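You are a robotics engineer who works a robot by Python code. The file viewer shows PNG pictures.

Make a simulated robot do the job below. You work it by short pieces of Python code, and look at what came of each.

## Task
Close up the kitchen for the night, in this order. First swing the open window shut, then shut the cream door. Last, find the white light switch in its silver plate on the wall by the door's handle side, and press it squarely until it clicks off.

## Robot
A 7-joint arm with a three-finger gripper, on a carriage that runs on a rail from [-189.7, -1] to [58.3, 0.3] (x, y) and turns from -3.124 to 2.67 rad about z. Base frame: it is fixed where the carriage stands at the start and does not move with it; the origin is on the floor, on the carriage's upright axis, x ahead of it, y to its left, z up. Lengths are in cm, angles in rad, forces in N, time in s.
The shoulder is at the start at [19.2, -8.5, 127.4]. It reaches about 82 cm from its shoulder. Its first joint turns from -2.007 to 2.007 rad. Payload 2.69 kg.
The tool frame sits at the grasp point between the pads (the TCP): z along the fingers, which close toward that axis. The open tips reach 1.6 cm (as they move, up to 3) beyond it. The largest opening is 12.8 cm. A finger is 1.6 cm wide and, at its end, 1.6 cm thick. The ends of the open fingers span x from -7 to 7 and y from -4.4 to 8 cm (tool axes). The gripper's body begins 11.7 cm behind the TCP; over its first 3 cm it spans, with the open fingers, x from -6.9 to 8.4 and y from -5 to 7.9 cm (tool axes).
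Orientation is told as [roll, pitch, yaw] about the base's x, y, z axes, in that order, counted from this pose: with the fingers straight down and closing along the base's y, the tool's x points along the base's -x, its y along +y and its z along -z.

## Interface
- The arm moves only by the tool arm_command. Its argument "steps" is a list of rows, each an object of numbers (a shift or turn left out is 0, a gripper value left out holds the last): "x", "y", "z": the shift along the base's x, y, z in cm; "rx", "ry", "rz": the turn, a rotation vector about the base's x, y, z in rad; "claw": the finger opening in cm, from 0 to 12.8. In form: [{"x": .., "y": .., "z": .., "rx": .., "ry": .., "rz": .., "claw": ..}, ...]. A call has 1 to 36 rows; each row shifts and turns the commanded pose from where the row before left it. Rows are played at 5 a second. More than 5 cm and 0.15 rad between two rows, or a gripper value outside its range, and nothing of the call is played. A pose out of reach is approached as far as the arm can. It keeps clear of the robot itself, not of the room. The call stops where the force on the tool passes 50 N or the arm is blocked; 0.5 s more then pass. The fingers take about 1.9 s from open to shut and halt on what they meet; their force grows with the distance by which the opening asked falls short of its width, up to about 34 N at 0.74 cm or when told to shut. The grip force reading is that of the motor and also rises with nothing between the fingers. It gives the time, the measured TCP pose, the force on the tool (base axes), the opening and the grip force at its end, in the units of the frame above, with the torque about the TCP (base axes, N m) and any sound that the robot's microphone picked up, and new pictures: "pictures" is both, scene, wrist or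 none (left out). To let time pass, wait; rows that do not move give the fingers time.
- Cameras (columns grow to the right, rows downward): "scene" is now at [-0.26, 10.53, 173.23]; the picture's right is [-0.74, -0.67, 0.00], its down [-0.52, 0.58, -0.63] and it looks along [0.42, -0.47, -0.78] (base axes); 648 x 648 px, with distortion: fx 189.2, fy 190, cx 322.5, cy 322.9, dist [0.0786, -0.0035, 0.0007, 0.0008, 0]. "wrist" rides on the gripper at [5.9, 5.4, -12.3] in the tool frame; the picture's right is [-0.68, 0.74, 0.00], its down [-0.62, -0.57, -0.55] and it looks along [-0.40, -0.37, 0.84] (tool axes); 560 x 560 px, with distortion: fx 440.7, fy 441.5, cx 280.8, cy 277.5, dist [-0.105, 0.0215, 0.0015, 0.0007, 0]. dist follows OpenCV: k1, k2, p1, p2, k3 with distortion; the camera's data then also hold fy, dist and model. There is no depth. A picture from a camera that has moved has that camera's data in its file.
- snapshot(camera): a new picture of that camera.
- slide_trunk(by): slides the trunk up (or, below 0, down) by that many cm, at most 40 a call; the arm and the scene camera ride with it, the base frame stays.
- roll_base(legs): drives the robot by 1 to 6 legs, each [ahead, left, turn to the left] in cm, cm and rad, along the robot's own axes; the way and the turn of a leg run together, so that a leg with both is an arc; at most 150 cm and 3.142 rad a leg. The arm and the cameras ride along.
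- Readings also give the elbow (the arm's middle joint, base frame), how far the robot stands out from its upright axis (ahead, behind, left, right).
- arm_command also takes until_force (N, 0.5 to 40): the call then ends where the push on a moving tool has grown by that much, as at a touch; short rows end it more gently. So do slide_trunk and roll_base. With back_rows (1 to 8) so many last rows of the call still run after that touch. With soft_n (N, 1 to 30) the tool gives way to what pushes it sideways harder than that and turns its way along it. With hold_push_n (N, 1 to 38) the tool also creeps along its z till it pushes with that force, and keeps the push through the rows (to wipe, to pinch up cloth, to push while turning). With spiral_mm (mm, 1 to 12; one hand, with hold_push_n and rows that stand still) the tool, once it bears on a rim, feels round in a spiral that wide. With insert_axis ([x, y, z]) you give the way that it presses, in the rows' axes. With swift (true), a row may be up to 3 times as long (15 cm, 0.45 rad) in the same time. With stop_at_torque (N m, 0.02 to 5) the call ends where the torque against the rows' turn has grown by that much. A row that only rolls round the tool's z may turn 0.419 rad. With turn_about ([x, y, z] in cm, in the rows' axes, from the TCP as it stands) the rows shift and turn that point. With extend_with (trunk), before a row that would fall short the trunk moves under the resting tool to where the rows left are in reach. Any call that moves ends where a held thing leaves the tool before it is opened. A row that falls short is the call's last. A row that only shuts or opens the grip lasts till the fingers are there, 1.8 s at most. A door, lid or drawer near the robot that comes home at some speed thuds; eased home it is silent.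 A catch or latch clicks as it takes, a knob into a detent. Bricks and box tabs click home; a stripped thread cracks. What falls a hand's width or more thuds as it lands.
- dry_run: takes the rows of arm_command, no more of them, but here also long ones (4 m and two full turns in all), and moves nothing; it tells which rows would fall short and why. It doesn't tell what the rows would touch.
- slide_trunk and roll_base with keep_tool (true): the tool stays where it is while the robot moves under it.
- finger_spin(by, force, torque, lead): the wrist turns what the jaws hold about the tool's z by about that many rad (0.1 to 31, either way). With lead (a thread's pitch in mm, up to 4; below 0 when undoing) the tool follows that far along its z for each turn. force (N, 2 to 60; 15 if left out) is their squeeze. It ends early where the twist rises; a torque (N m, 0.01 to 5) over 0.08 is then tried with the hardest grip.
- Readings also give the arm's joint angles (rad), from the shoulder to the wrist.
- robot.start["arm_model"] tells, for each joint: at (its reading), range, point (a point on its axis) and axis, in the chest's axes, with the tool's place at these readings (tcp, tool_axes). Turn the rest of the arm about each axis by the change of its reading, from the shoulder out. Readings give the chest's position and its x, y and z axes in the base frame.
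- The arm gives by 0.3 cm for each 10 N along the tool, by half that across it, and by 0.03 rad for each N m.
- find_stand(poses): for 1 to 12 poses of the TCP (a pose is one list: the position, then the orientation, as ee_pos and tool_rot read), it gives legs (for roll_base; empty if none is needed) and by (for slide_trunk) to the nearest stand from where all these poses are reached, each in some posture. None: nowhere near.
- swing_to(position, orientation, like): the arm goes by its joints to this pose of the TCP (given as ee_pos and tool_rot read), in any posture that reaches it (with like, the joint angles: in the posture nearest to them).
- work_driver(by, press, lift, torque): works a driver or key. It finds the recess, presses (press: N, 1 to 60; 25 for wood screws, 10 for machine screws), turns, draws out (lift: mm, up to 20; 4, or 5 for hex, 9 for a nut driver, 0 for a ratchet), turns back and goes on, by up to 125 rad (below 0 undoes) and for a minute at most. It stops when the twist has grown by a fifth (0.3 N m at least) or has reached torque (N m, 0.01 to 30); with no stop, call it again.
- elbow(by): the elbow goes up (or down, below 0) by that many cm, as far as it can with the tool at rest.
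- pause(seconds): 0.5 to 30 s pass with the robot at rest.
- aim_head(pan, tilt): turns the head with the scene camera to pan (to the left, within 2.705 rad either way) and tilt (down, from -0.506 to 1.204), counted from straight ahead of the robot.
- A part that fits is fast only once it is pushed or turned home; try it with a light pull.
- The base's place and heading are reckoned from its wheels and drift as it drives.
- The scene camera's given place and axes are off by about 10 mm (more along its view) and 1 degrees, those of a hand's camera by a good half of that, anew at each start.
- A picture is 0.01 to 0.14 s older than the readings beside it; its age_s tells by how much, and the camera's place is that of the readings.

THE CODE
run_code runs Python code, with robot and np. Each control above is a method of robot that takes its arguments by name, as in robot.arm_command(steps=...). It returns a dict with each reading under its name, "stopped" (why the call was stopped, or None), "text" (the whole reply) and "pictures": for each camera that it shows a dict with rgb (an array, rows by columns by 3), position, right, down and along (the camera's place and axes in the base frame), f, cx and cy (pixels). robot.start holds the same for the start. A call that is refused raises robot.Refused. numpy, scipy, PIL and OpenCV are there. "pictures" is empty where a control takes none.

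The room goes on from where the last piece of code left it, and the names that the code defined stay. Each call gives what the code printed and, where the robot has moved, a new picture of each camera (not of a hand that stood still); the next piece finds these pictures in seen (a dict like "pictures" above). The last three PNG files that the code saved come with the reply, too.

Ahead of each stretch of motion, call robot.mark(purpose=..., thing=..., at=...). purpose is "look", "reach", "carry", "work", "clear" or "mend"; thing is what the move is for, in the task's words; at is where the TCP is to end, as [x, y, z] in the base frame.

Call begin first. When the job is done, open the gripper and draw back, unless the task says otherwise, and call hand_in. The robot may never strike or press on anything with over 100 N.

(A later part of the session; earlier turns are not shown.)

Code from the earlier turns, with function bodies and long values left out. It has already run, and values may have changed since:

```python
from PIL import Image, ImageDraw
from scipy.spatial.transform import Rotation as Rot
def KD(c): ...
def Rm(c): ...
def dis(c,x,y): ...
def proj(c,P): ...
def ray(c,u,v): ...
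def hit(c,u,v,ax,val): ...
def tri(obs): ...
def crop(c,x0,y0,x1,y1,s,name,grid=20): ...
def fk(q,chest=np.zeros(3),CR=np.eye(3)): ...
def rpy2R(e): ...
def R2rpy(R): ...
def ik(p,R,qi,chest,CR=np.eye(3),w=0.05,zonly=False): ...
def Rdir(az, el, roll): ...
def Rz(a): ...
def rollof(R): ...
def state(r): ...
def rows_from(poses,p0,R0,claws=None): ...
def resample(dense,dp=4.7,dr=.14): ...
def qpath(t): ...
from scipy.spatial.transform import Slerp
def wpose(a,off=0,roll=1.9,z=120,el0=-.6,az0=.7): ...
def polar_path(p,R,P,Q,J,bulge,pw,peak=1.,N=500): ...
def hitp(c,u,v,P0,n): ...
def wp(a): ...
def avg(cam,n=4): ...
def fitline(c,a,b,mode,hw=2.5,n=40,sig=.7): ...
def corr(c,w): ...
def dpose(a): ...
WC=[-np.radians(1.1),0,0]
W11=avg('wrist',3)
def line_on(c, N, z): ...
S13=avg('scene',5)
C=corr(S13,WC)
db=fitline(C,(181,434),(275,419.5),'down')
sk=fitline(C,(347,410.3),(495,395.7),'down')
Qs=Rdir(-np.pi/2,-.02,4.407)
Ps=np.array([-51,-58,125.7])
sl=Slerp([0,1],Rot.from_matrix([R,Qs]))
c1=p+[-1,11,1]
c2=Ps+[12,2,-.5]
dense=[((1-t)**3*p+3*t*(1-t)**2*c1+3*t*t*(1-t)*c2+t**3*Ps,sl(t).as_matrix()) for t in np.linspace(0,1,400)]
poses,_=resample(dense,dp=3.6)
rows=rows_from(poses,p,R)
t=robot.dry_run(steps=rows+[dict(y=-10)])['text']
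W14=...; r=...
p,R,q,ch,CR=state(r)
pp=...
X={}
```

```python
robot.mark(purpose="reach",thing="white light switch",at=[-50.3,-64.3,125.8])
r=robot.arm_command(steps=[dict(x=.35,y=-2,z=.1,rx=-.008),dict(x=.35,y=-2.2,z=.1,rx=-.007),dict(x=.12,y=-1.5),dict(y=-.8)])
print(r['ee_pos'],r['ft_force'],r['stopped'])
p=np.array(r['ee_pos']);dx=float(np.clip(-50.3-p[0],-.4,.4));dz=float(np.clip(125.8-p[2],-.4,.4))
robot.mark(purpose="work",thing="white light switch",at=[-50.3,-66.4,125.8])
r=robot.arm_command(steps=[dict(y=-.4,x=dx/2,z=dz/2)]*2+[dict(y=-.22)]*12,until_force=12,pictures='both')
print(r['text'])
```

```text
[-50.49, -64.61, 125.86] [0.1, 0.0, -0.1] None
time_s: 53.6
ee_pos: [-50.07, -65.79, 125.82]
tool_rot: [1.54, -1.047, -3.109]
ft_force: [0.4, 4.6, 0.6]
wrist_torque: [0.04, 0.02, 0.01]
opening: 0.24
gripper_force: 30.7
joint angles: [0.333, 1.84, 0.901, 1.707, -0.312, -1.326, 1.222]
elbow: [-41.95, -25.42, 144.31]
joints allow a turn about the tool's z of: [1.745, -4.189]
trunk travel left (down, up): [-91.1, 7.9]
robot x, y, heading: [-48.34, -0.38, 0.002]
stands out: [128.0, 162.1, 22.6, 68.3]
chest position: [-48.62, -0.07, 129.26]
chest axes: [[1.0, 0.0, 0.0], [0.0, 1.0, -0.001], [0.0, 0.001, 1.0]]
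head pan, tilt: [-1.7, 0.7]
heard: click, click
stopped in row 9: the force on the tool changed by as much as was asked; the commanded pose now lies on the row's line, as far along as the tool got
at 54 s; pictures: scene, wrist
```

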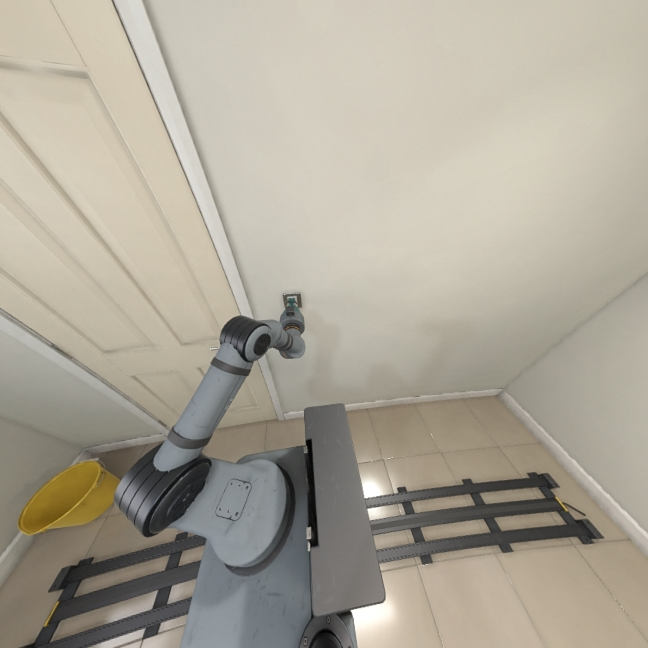

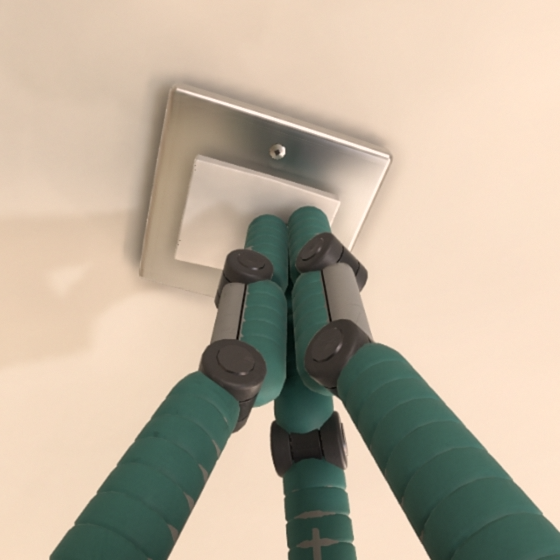

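```python
W15=avg('wrist',4);S15=avg('scene',3)
crop(W15,150,110,400,300,5,'a.png',10)
for n,P in X.items(): print(n,proj(W15,P))
for y in (-69.5,-69.15,-68.8): print(y,proj(W15,[-48.1,y,121.81]),proj(W15,[-52.53,y,121.82]),proj(W15,[-48.07,y,127.38]))
Image.fromarray(np.hstack([S13['rgb'],S15['rgb']])).save('b.png')
print(S13['rgb'][50:250,350:600].mean((0,1)),S15['rgb'][50:250,350:600].mean((0,1)))
```

```text
BL [194.56 148.29]
BR [174.19 247.72]
TL [339.18 196.26]
TR [300.84 291.46]
s1 [275.35 143.22]
s2 [233.3  279.43]
-69.5 [194.8  147.51] [173.44 248.41] [337.53 190.03]
-69.15 [193.03 150.3 ] [171.58 252.56] [338.44 193.49]
-68.8 [191.2  153.21] [169.66 256.86] [339.38 197.08]
[209.05 202.74 187.01] [208.98 202.68 186.97]
at 54 s; pictures: a.png, b.png
```

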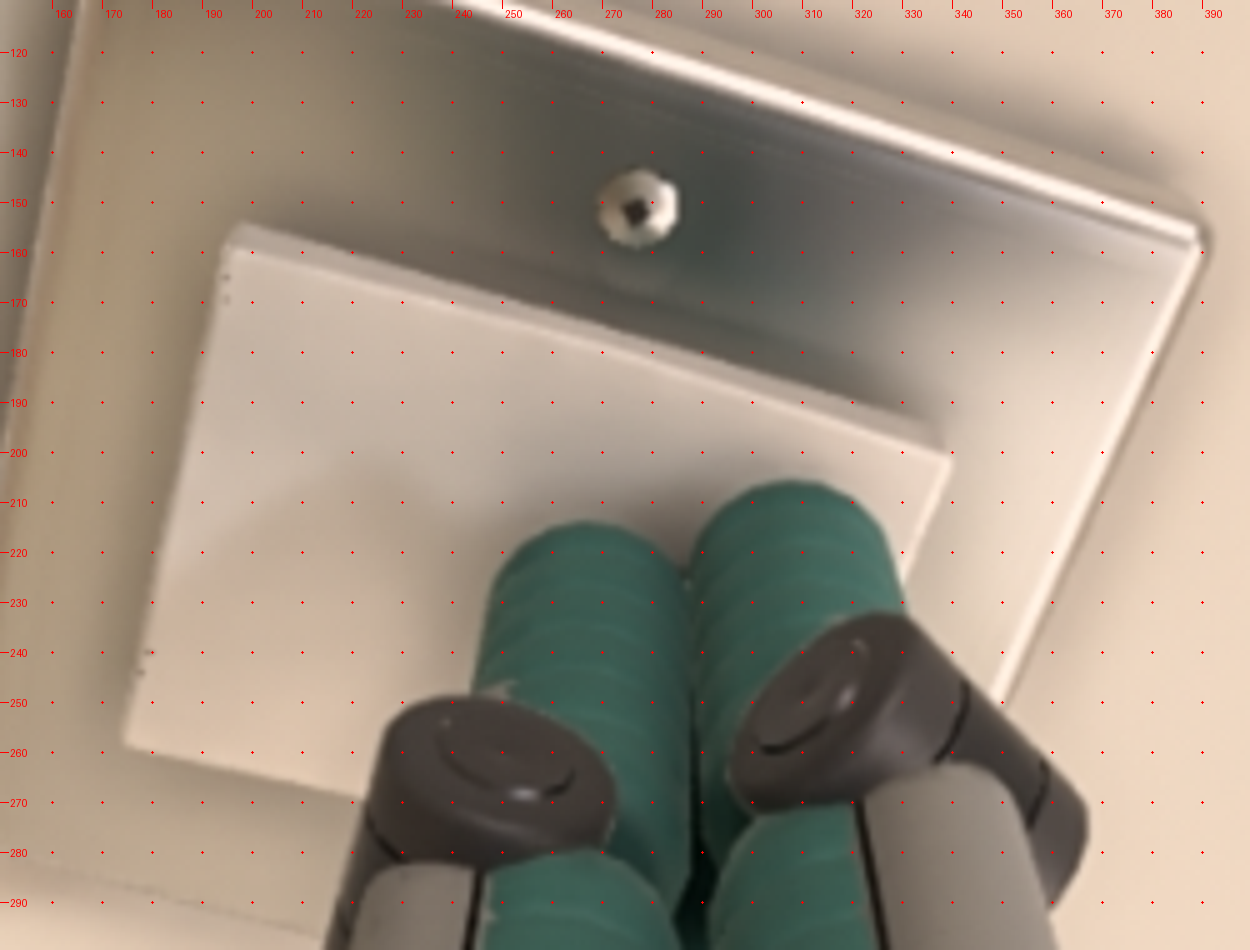

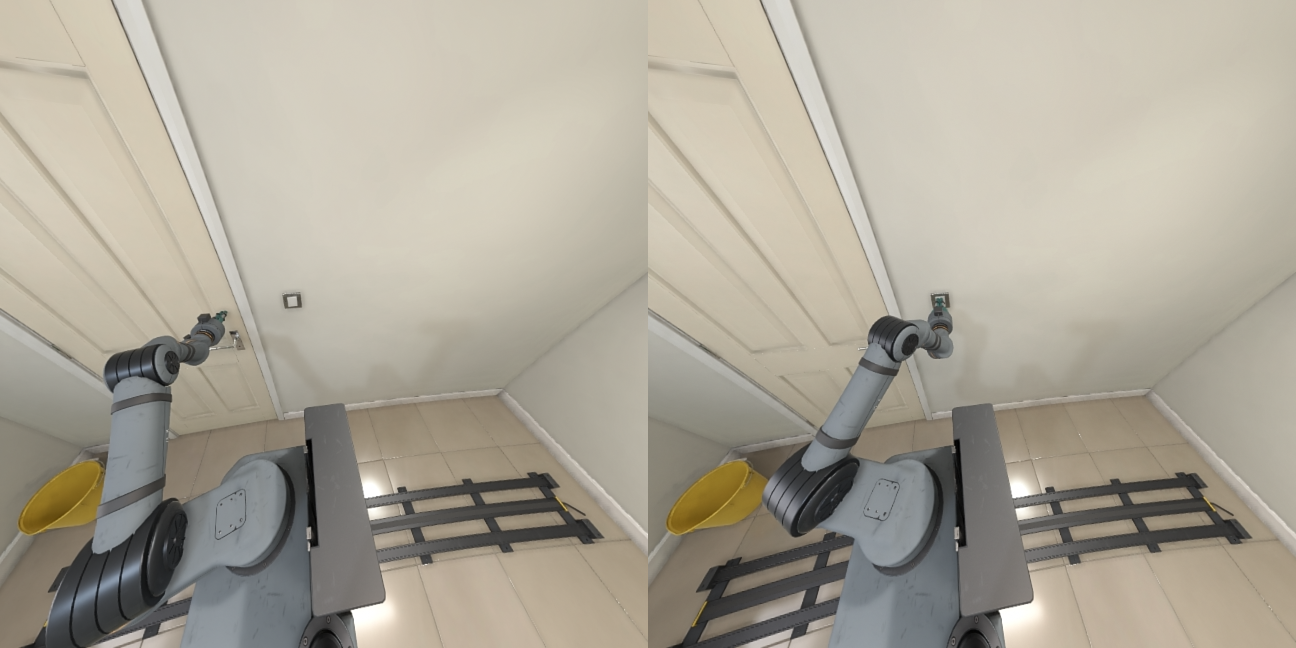

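```python
robot.mark(purpose="work",thing="white light switch",at=[-50.1,-66.2,126.8])
r=robot.arm_command(steps=[dict(z=.25,y=-.04)]*4+[dict(y=-.12)]*5,until_force=10,pictures='both')
print(r['text'])
W16=avg('wrist',3);S16=avg('scene',2)
crop(W16,130,100,380,290,5,'a.png',10)
print('s1',proj(W16,X['s1']))
for y in (-69.5,-69.15,-68.8): print(y,proj(W16,[-48.1,y,121.81]),proj(W16,[-52.53,y,121.82]),proj(W16,[-48.07,y,127.38]))
print(S16['rgb'][50:250,350:600].mean((0,1)))
```

```text
time_s: 54.9
ee_pos: [-50.08, -65.84, 126.1]
tool_rot: [1.544, -1.048, -3.115]
ft_force: [0.4, 2.2, 0.7]
wrist_torque: [0.03, 0.01, 0.0]
opening: 0.24
gripper_force: 34.0
joint angles: [0.332, 1.843, 0.892, 1.709, -0.316, -1.325, 1.227]
elbow: [-41.7, -25.57, 144.45]
joints allow a turn about the tool's z of: [1.745, -4.189]
trunk travel left (down, up): [-91.1, 7.9]
robot x, y, heading: [-48.34, -0.38, 0.002]
stands out: [128.0, 162.1, 22.5, 68.3]
chest position: [-48.62, -0.12, 129.26]
chest axes: [[1.0, 0.0, 0.0], [0.0, 1.0, -0.0006], [0.0, 0.0006, 1.0]]
head pan, tilt: [-1.7, 0.7]
heard: click
stopped in row 3: the held thing left the tool; the commanded pose is now the measured one
s1 [269.07 146.08]
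-69.5 [189.88 150.28] [169.26 249.31] [330.37 192.05]
-69.15 [188.07 153.07] [167.38 253.41] [331.15 195.48]
-68.8 [186.2  155.97] [165.43 257.65] [331.96 199.04]
[209.01 202.72 187.  ]
at 55 s; pictures: scene, wrist, a.png
```

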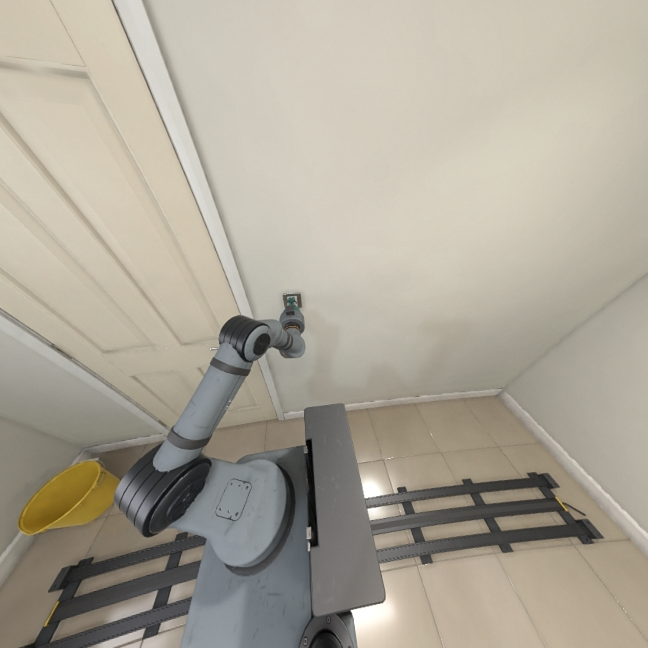

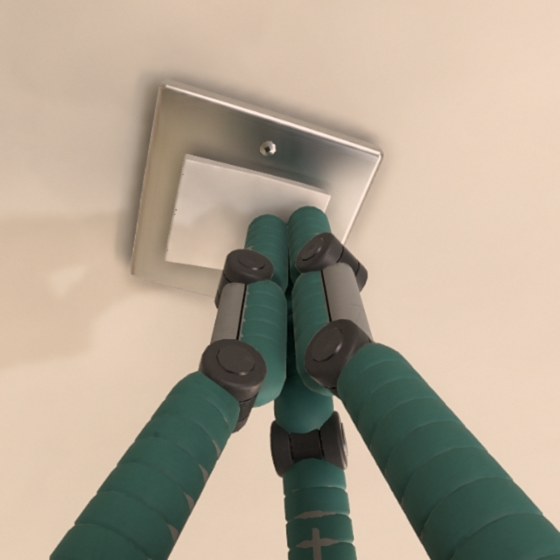

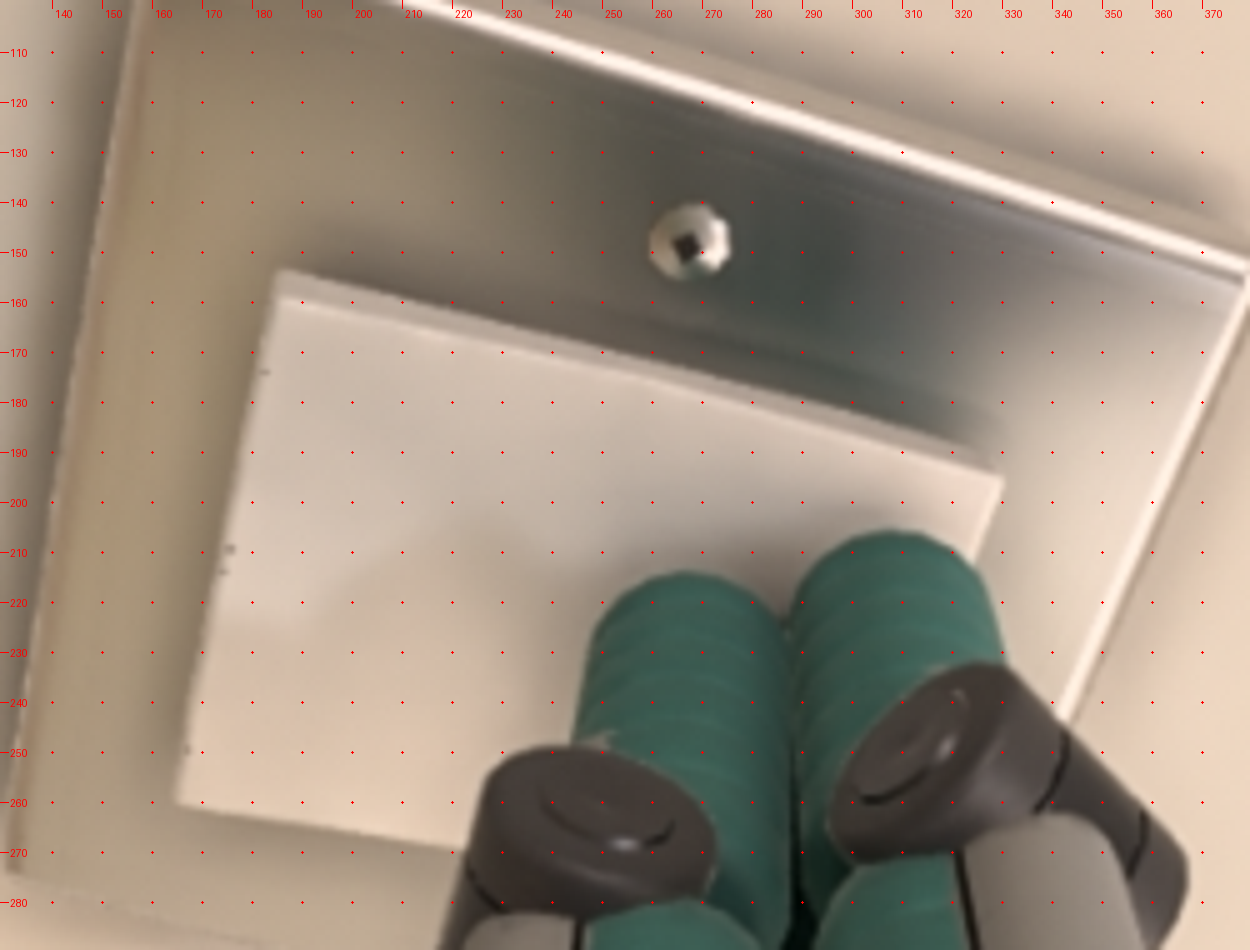

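```python
rows=[dict(y=1.2),dict(y=2.3),dict(y=2.6,claw=3),dict(y=2.4,claw=6.5),dict(y=2,claw=10),dict(y=1.3,claw=12.8),dict(y=.7,claw=12.8)]
t=robot.dry_run(steps=rows)['text'];print(t)
if t.startswith('every'):
    robot.mark(purpose="clear",thing="white light switch",at=[-50.1,-53.3,126.1])
    r=robot.arm_command(steps=rows,pictures='both');print(r['text'])
    W17=avg('wrist',3);S17=avg('scene',4)
    crop(W17,170,0,390,200,5,'a.png',10)
    print('s1',proj(W17,X['s1']),'s2',proj(W17,X['s2']))
    for y in (-69.5,-69.15,-68.8): print(y,proj(W17,[-48.1,y,121.81]),proj(W17,[-52.53,y,121.82]),proj(W17,[-48.07,y,127.38]),proj(W17,[-52.5,y,127.38]))
    C=corr(S17,WC)
    db=fitline(C,(200,430.7),(274,418.5),'down');print('door bottom',db[1:],line_on(C,db[0],1))
    print(S17['rgb'][50:250,350:600].mean((0,1)))
```

```text
every row is in reach
time_s: 56.8
ee_pos: [-50.18, -53.45, 125.84]
tool_rot: [1.534, -1.047, -3.106]
ft_force: [0.3, 0.2, -0.6]
wrist_torque: [0.02, 0.06, 0.01]
opening: 10.93
gripper_force: 0.0
joint angles: [0.316, 2.093, 0.73, 2.19, -0.347, -1.686, 1.203]
elbow: [-44.04, -19.52, 148.34]
joints allow a turn about the tool's z of: [1.745, -4.189]
trunk travel left (down, up): [-91.1, 7.9]
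robot x, y, heading: [-48.34, -0.38, 0.002]
stands out: [128.0, 162.1, 22.3, 55.5]
chest position: [-48.66, -0.18, 129.31]
chest axes: [[1.0, 0.0, 0.0003], [0.0, 1.0, 0.0004], [-0.0003, -0.0004, 1.0]]
head pan, tilt: [-1.7, 0.7]
s1 [278.68  87.96] s2 [251.24 179.37]
-69.5 [230.84  89.93] [214.34 156.48] [316.18 117.07] [294.06 180.27]
-69.15 [230.17  90.9 ] [213.55 158.1 ] [316.47 118.33] [294.11 182.1 ]
-68.8 [229.49  91.9 ] [212.75 159.76] [316.77 119.62] [294.15 183.97]
door bottom (np.float64(0.14), 30) (np.float64(-70.64), np.float64(-70.05), np.float64(-0.46))
[209.06 202.76 187.03]
at 57 s; pictures: scene, wrist, a.png
```

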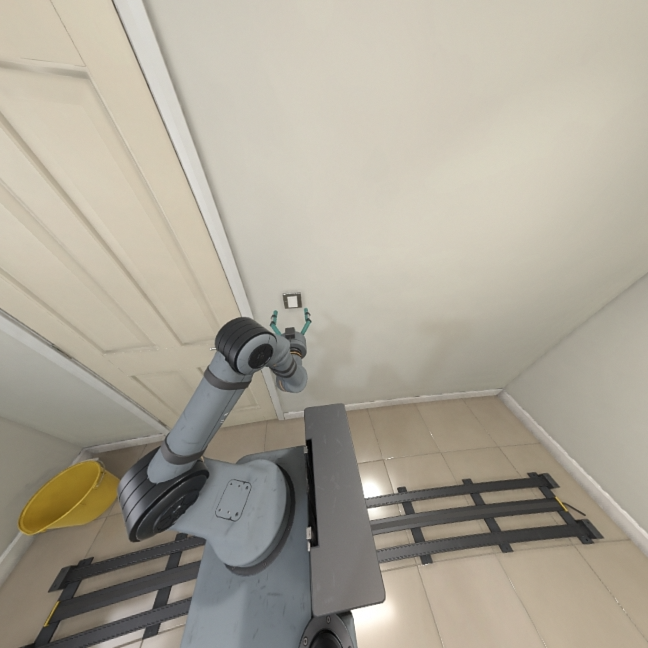

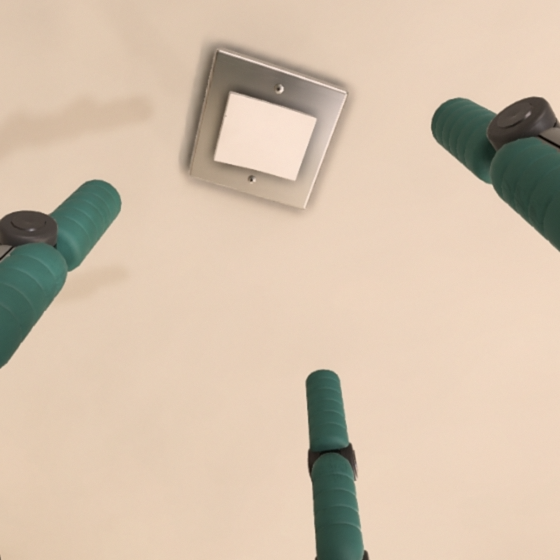

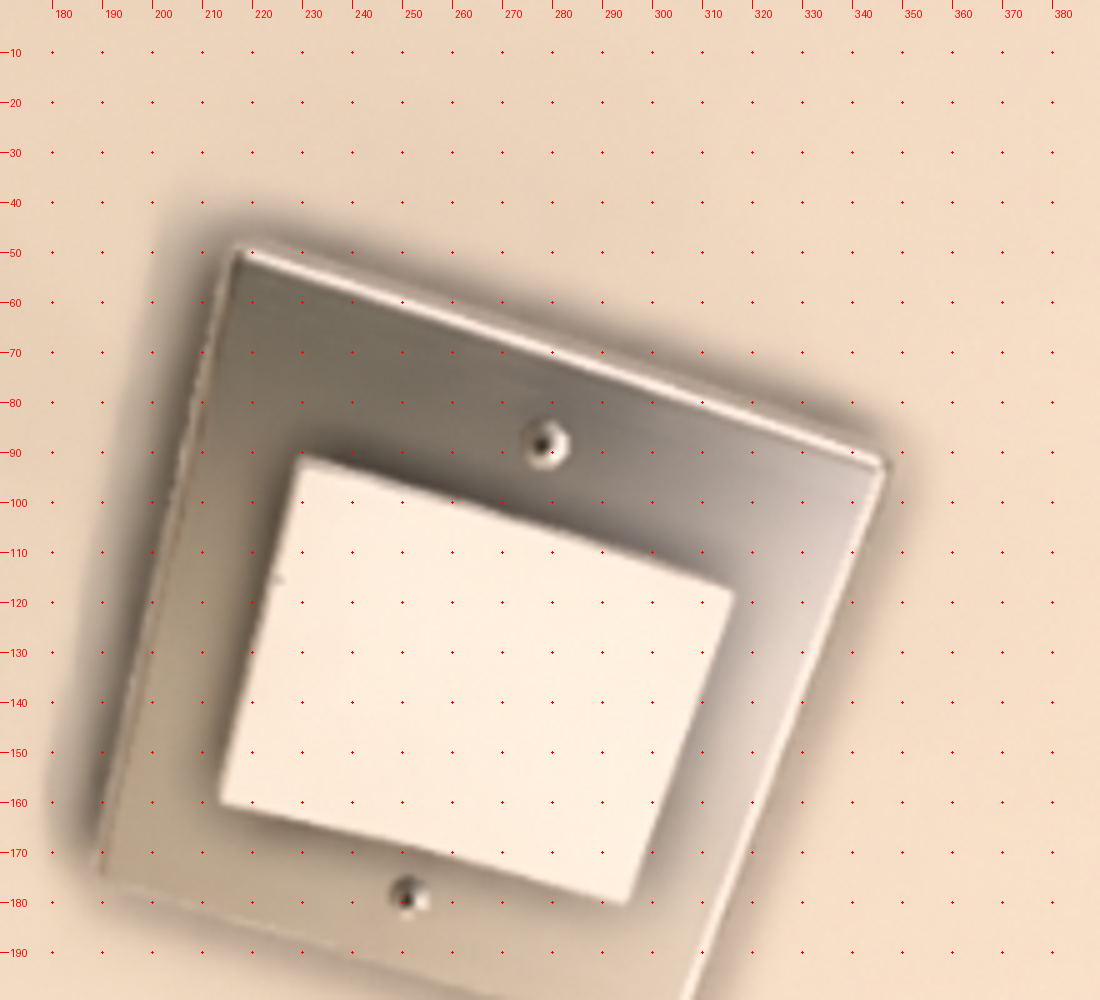

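Request:
hand_in()

```text
Handed in.
```

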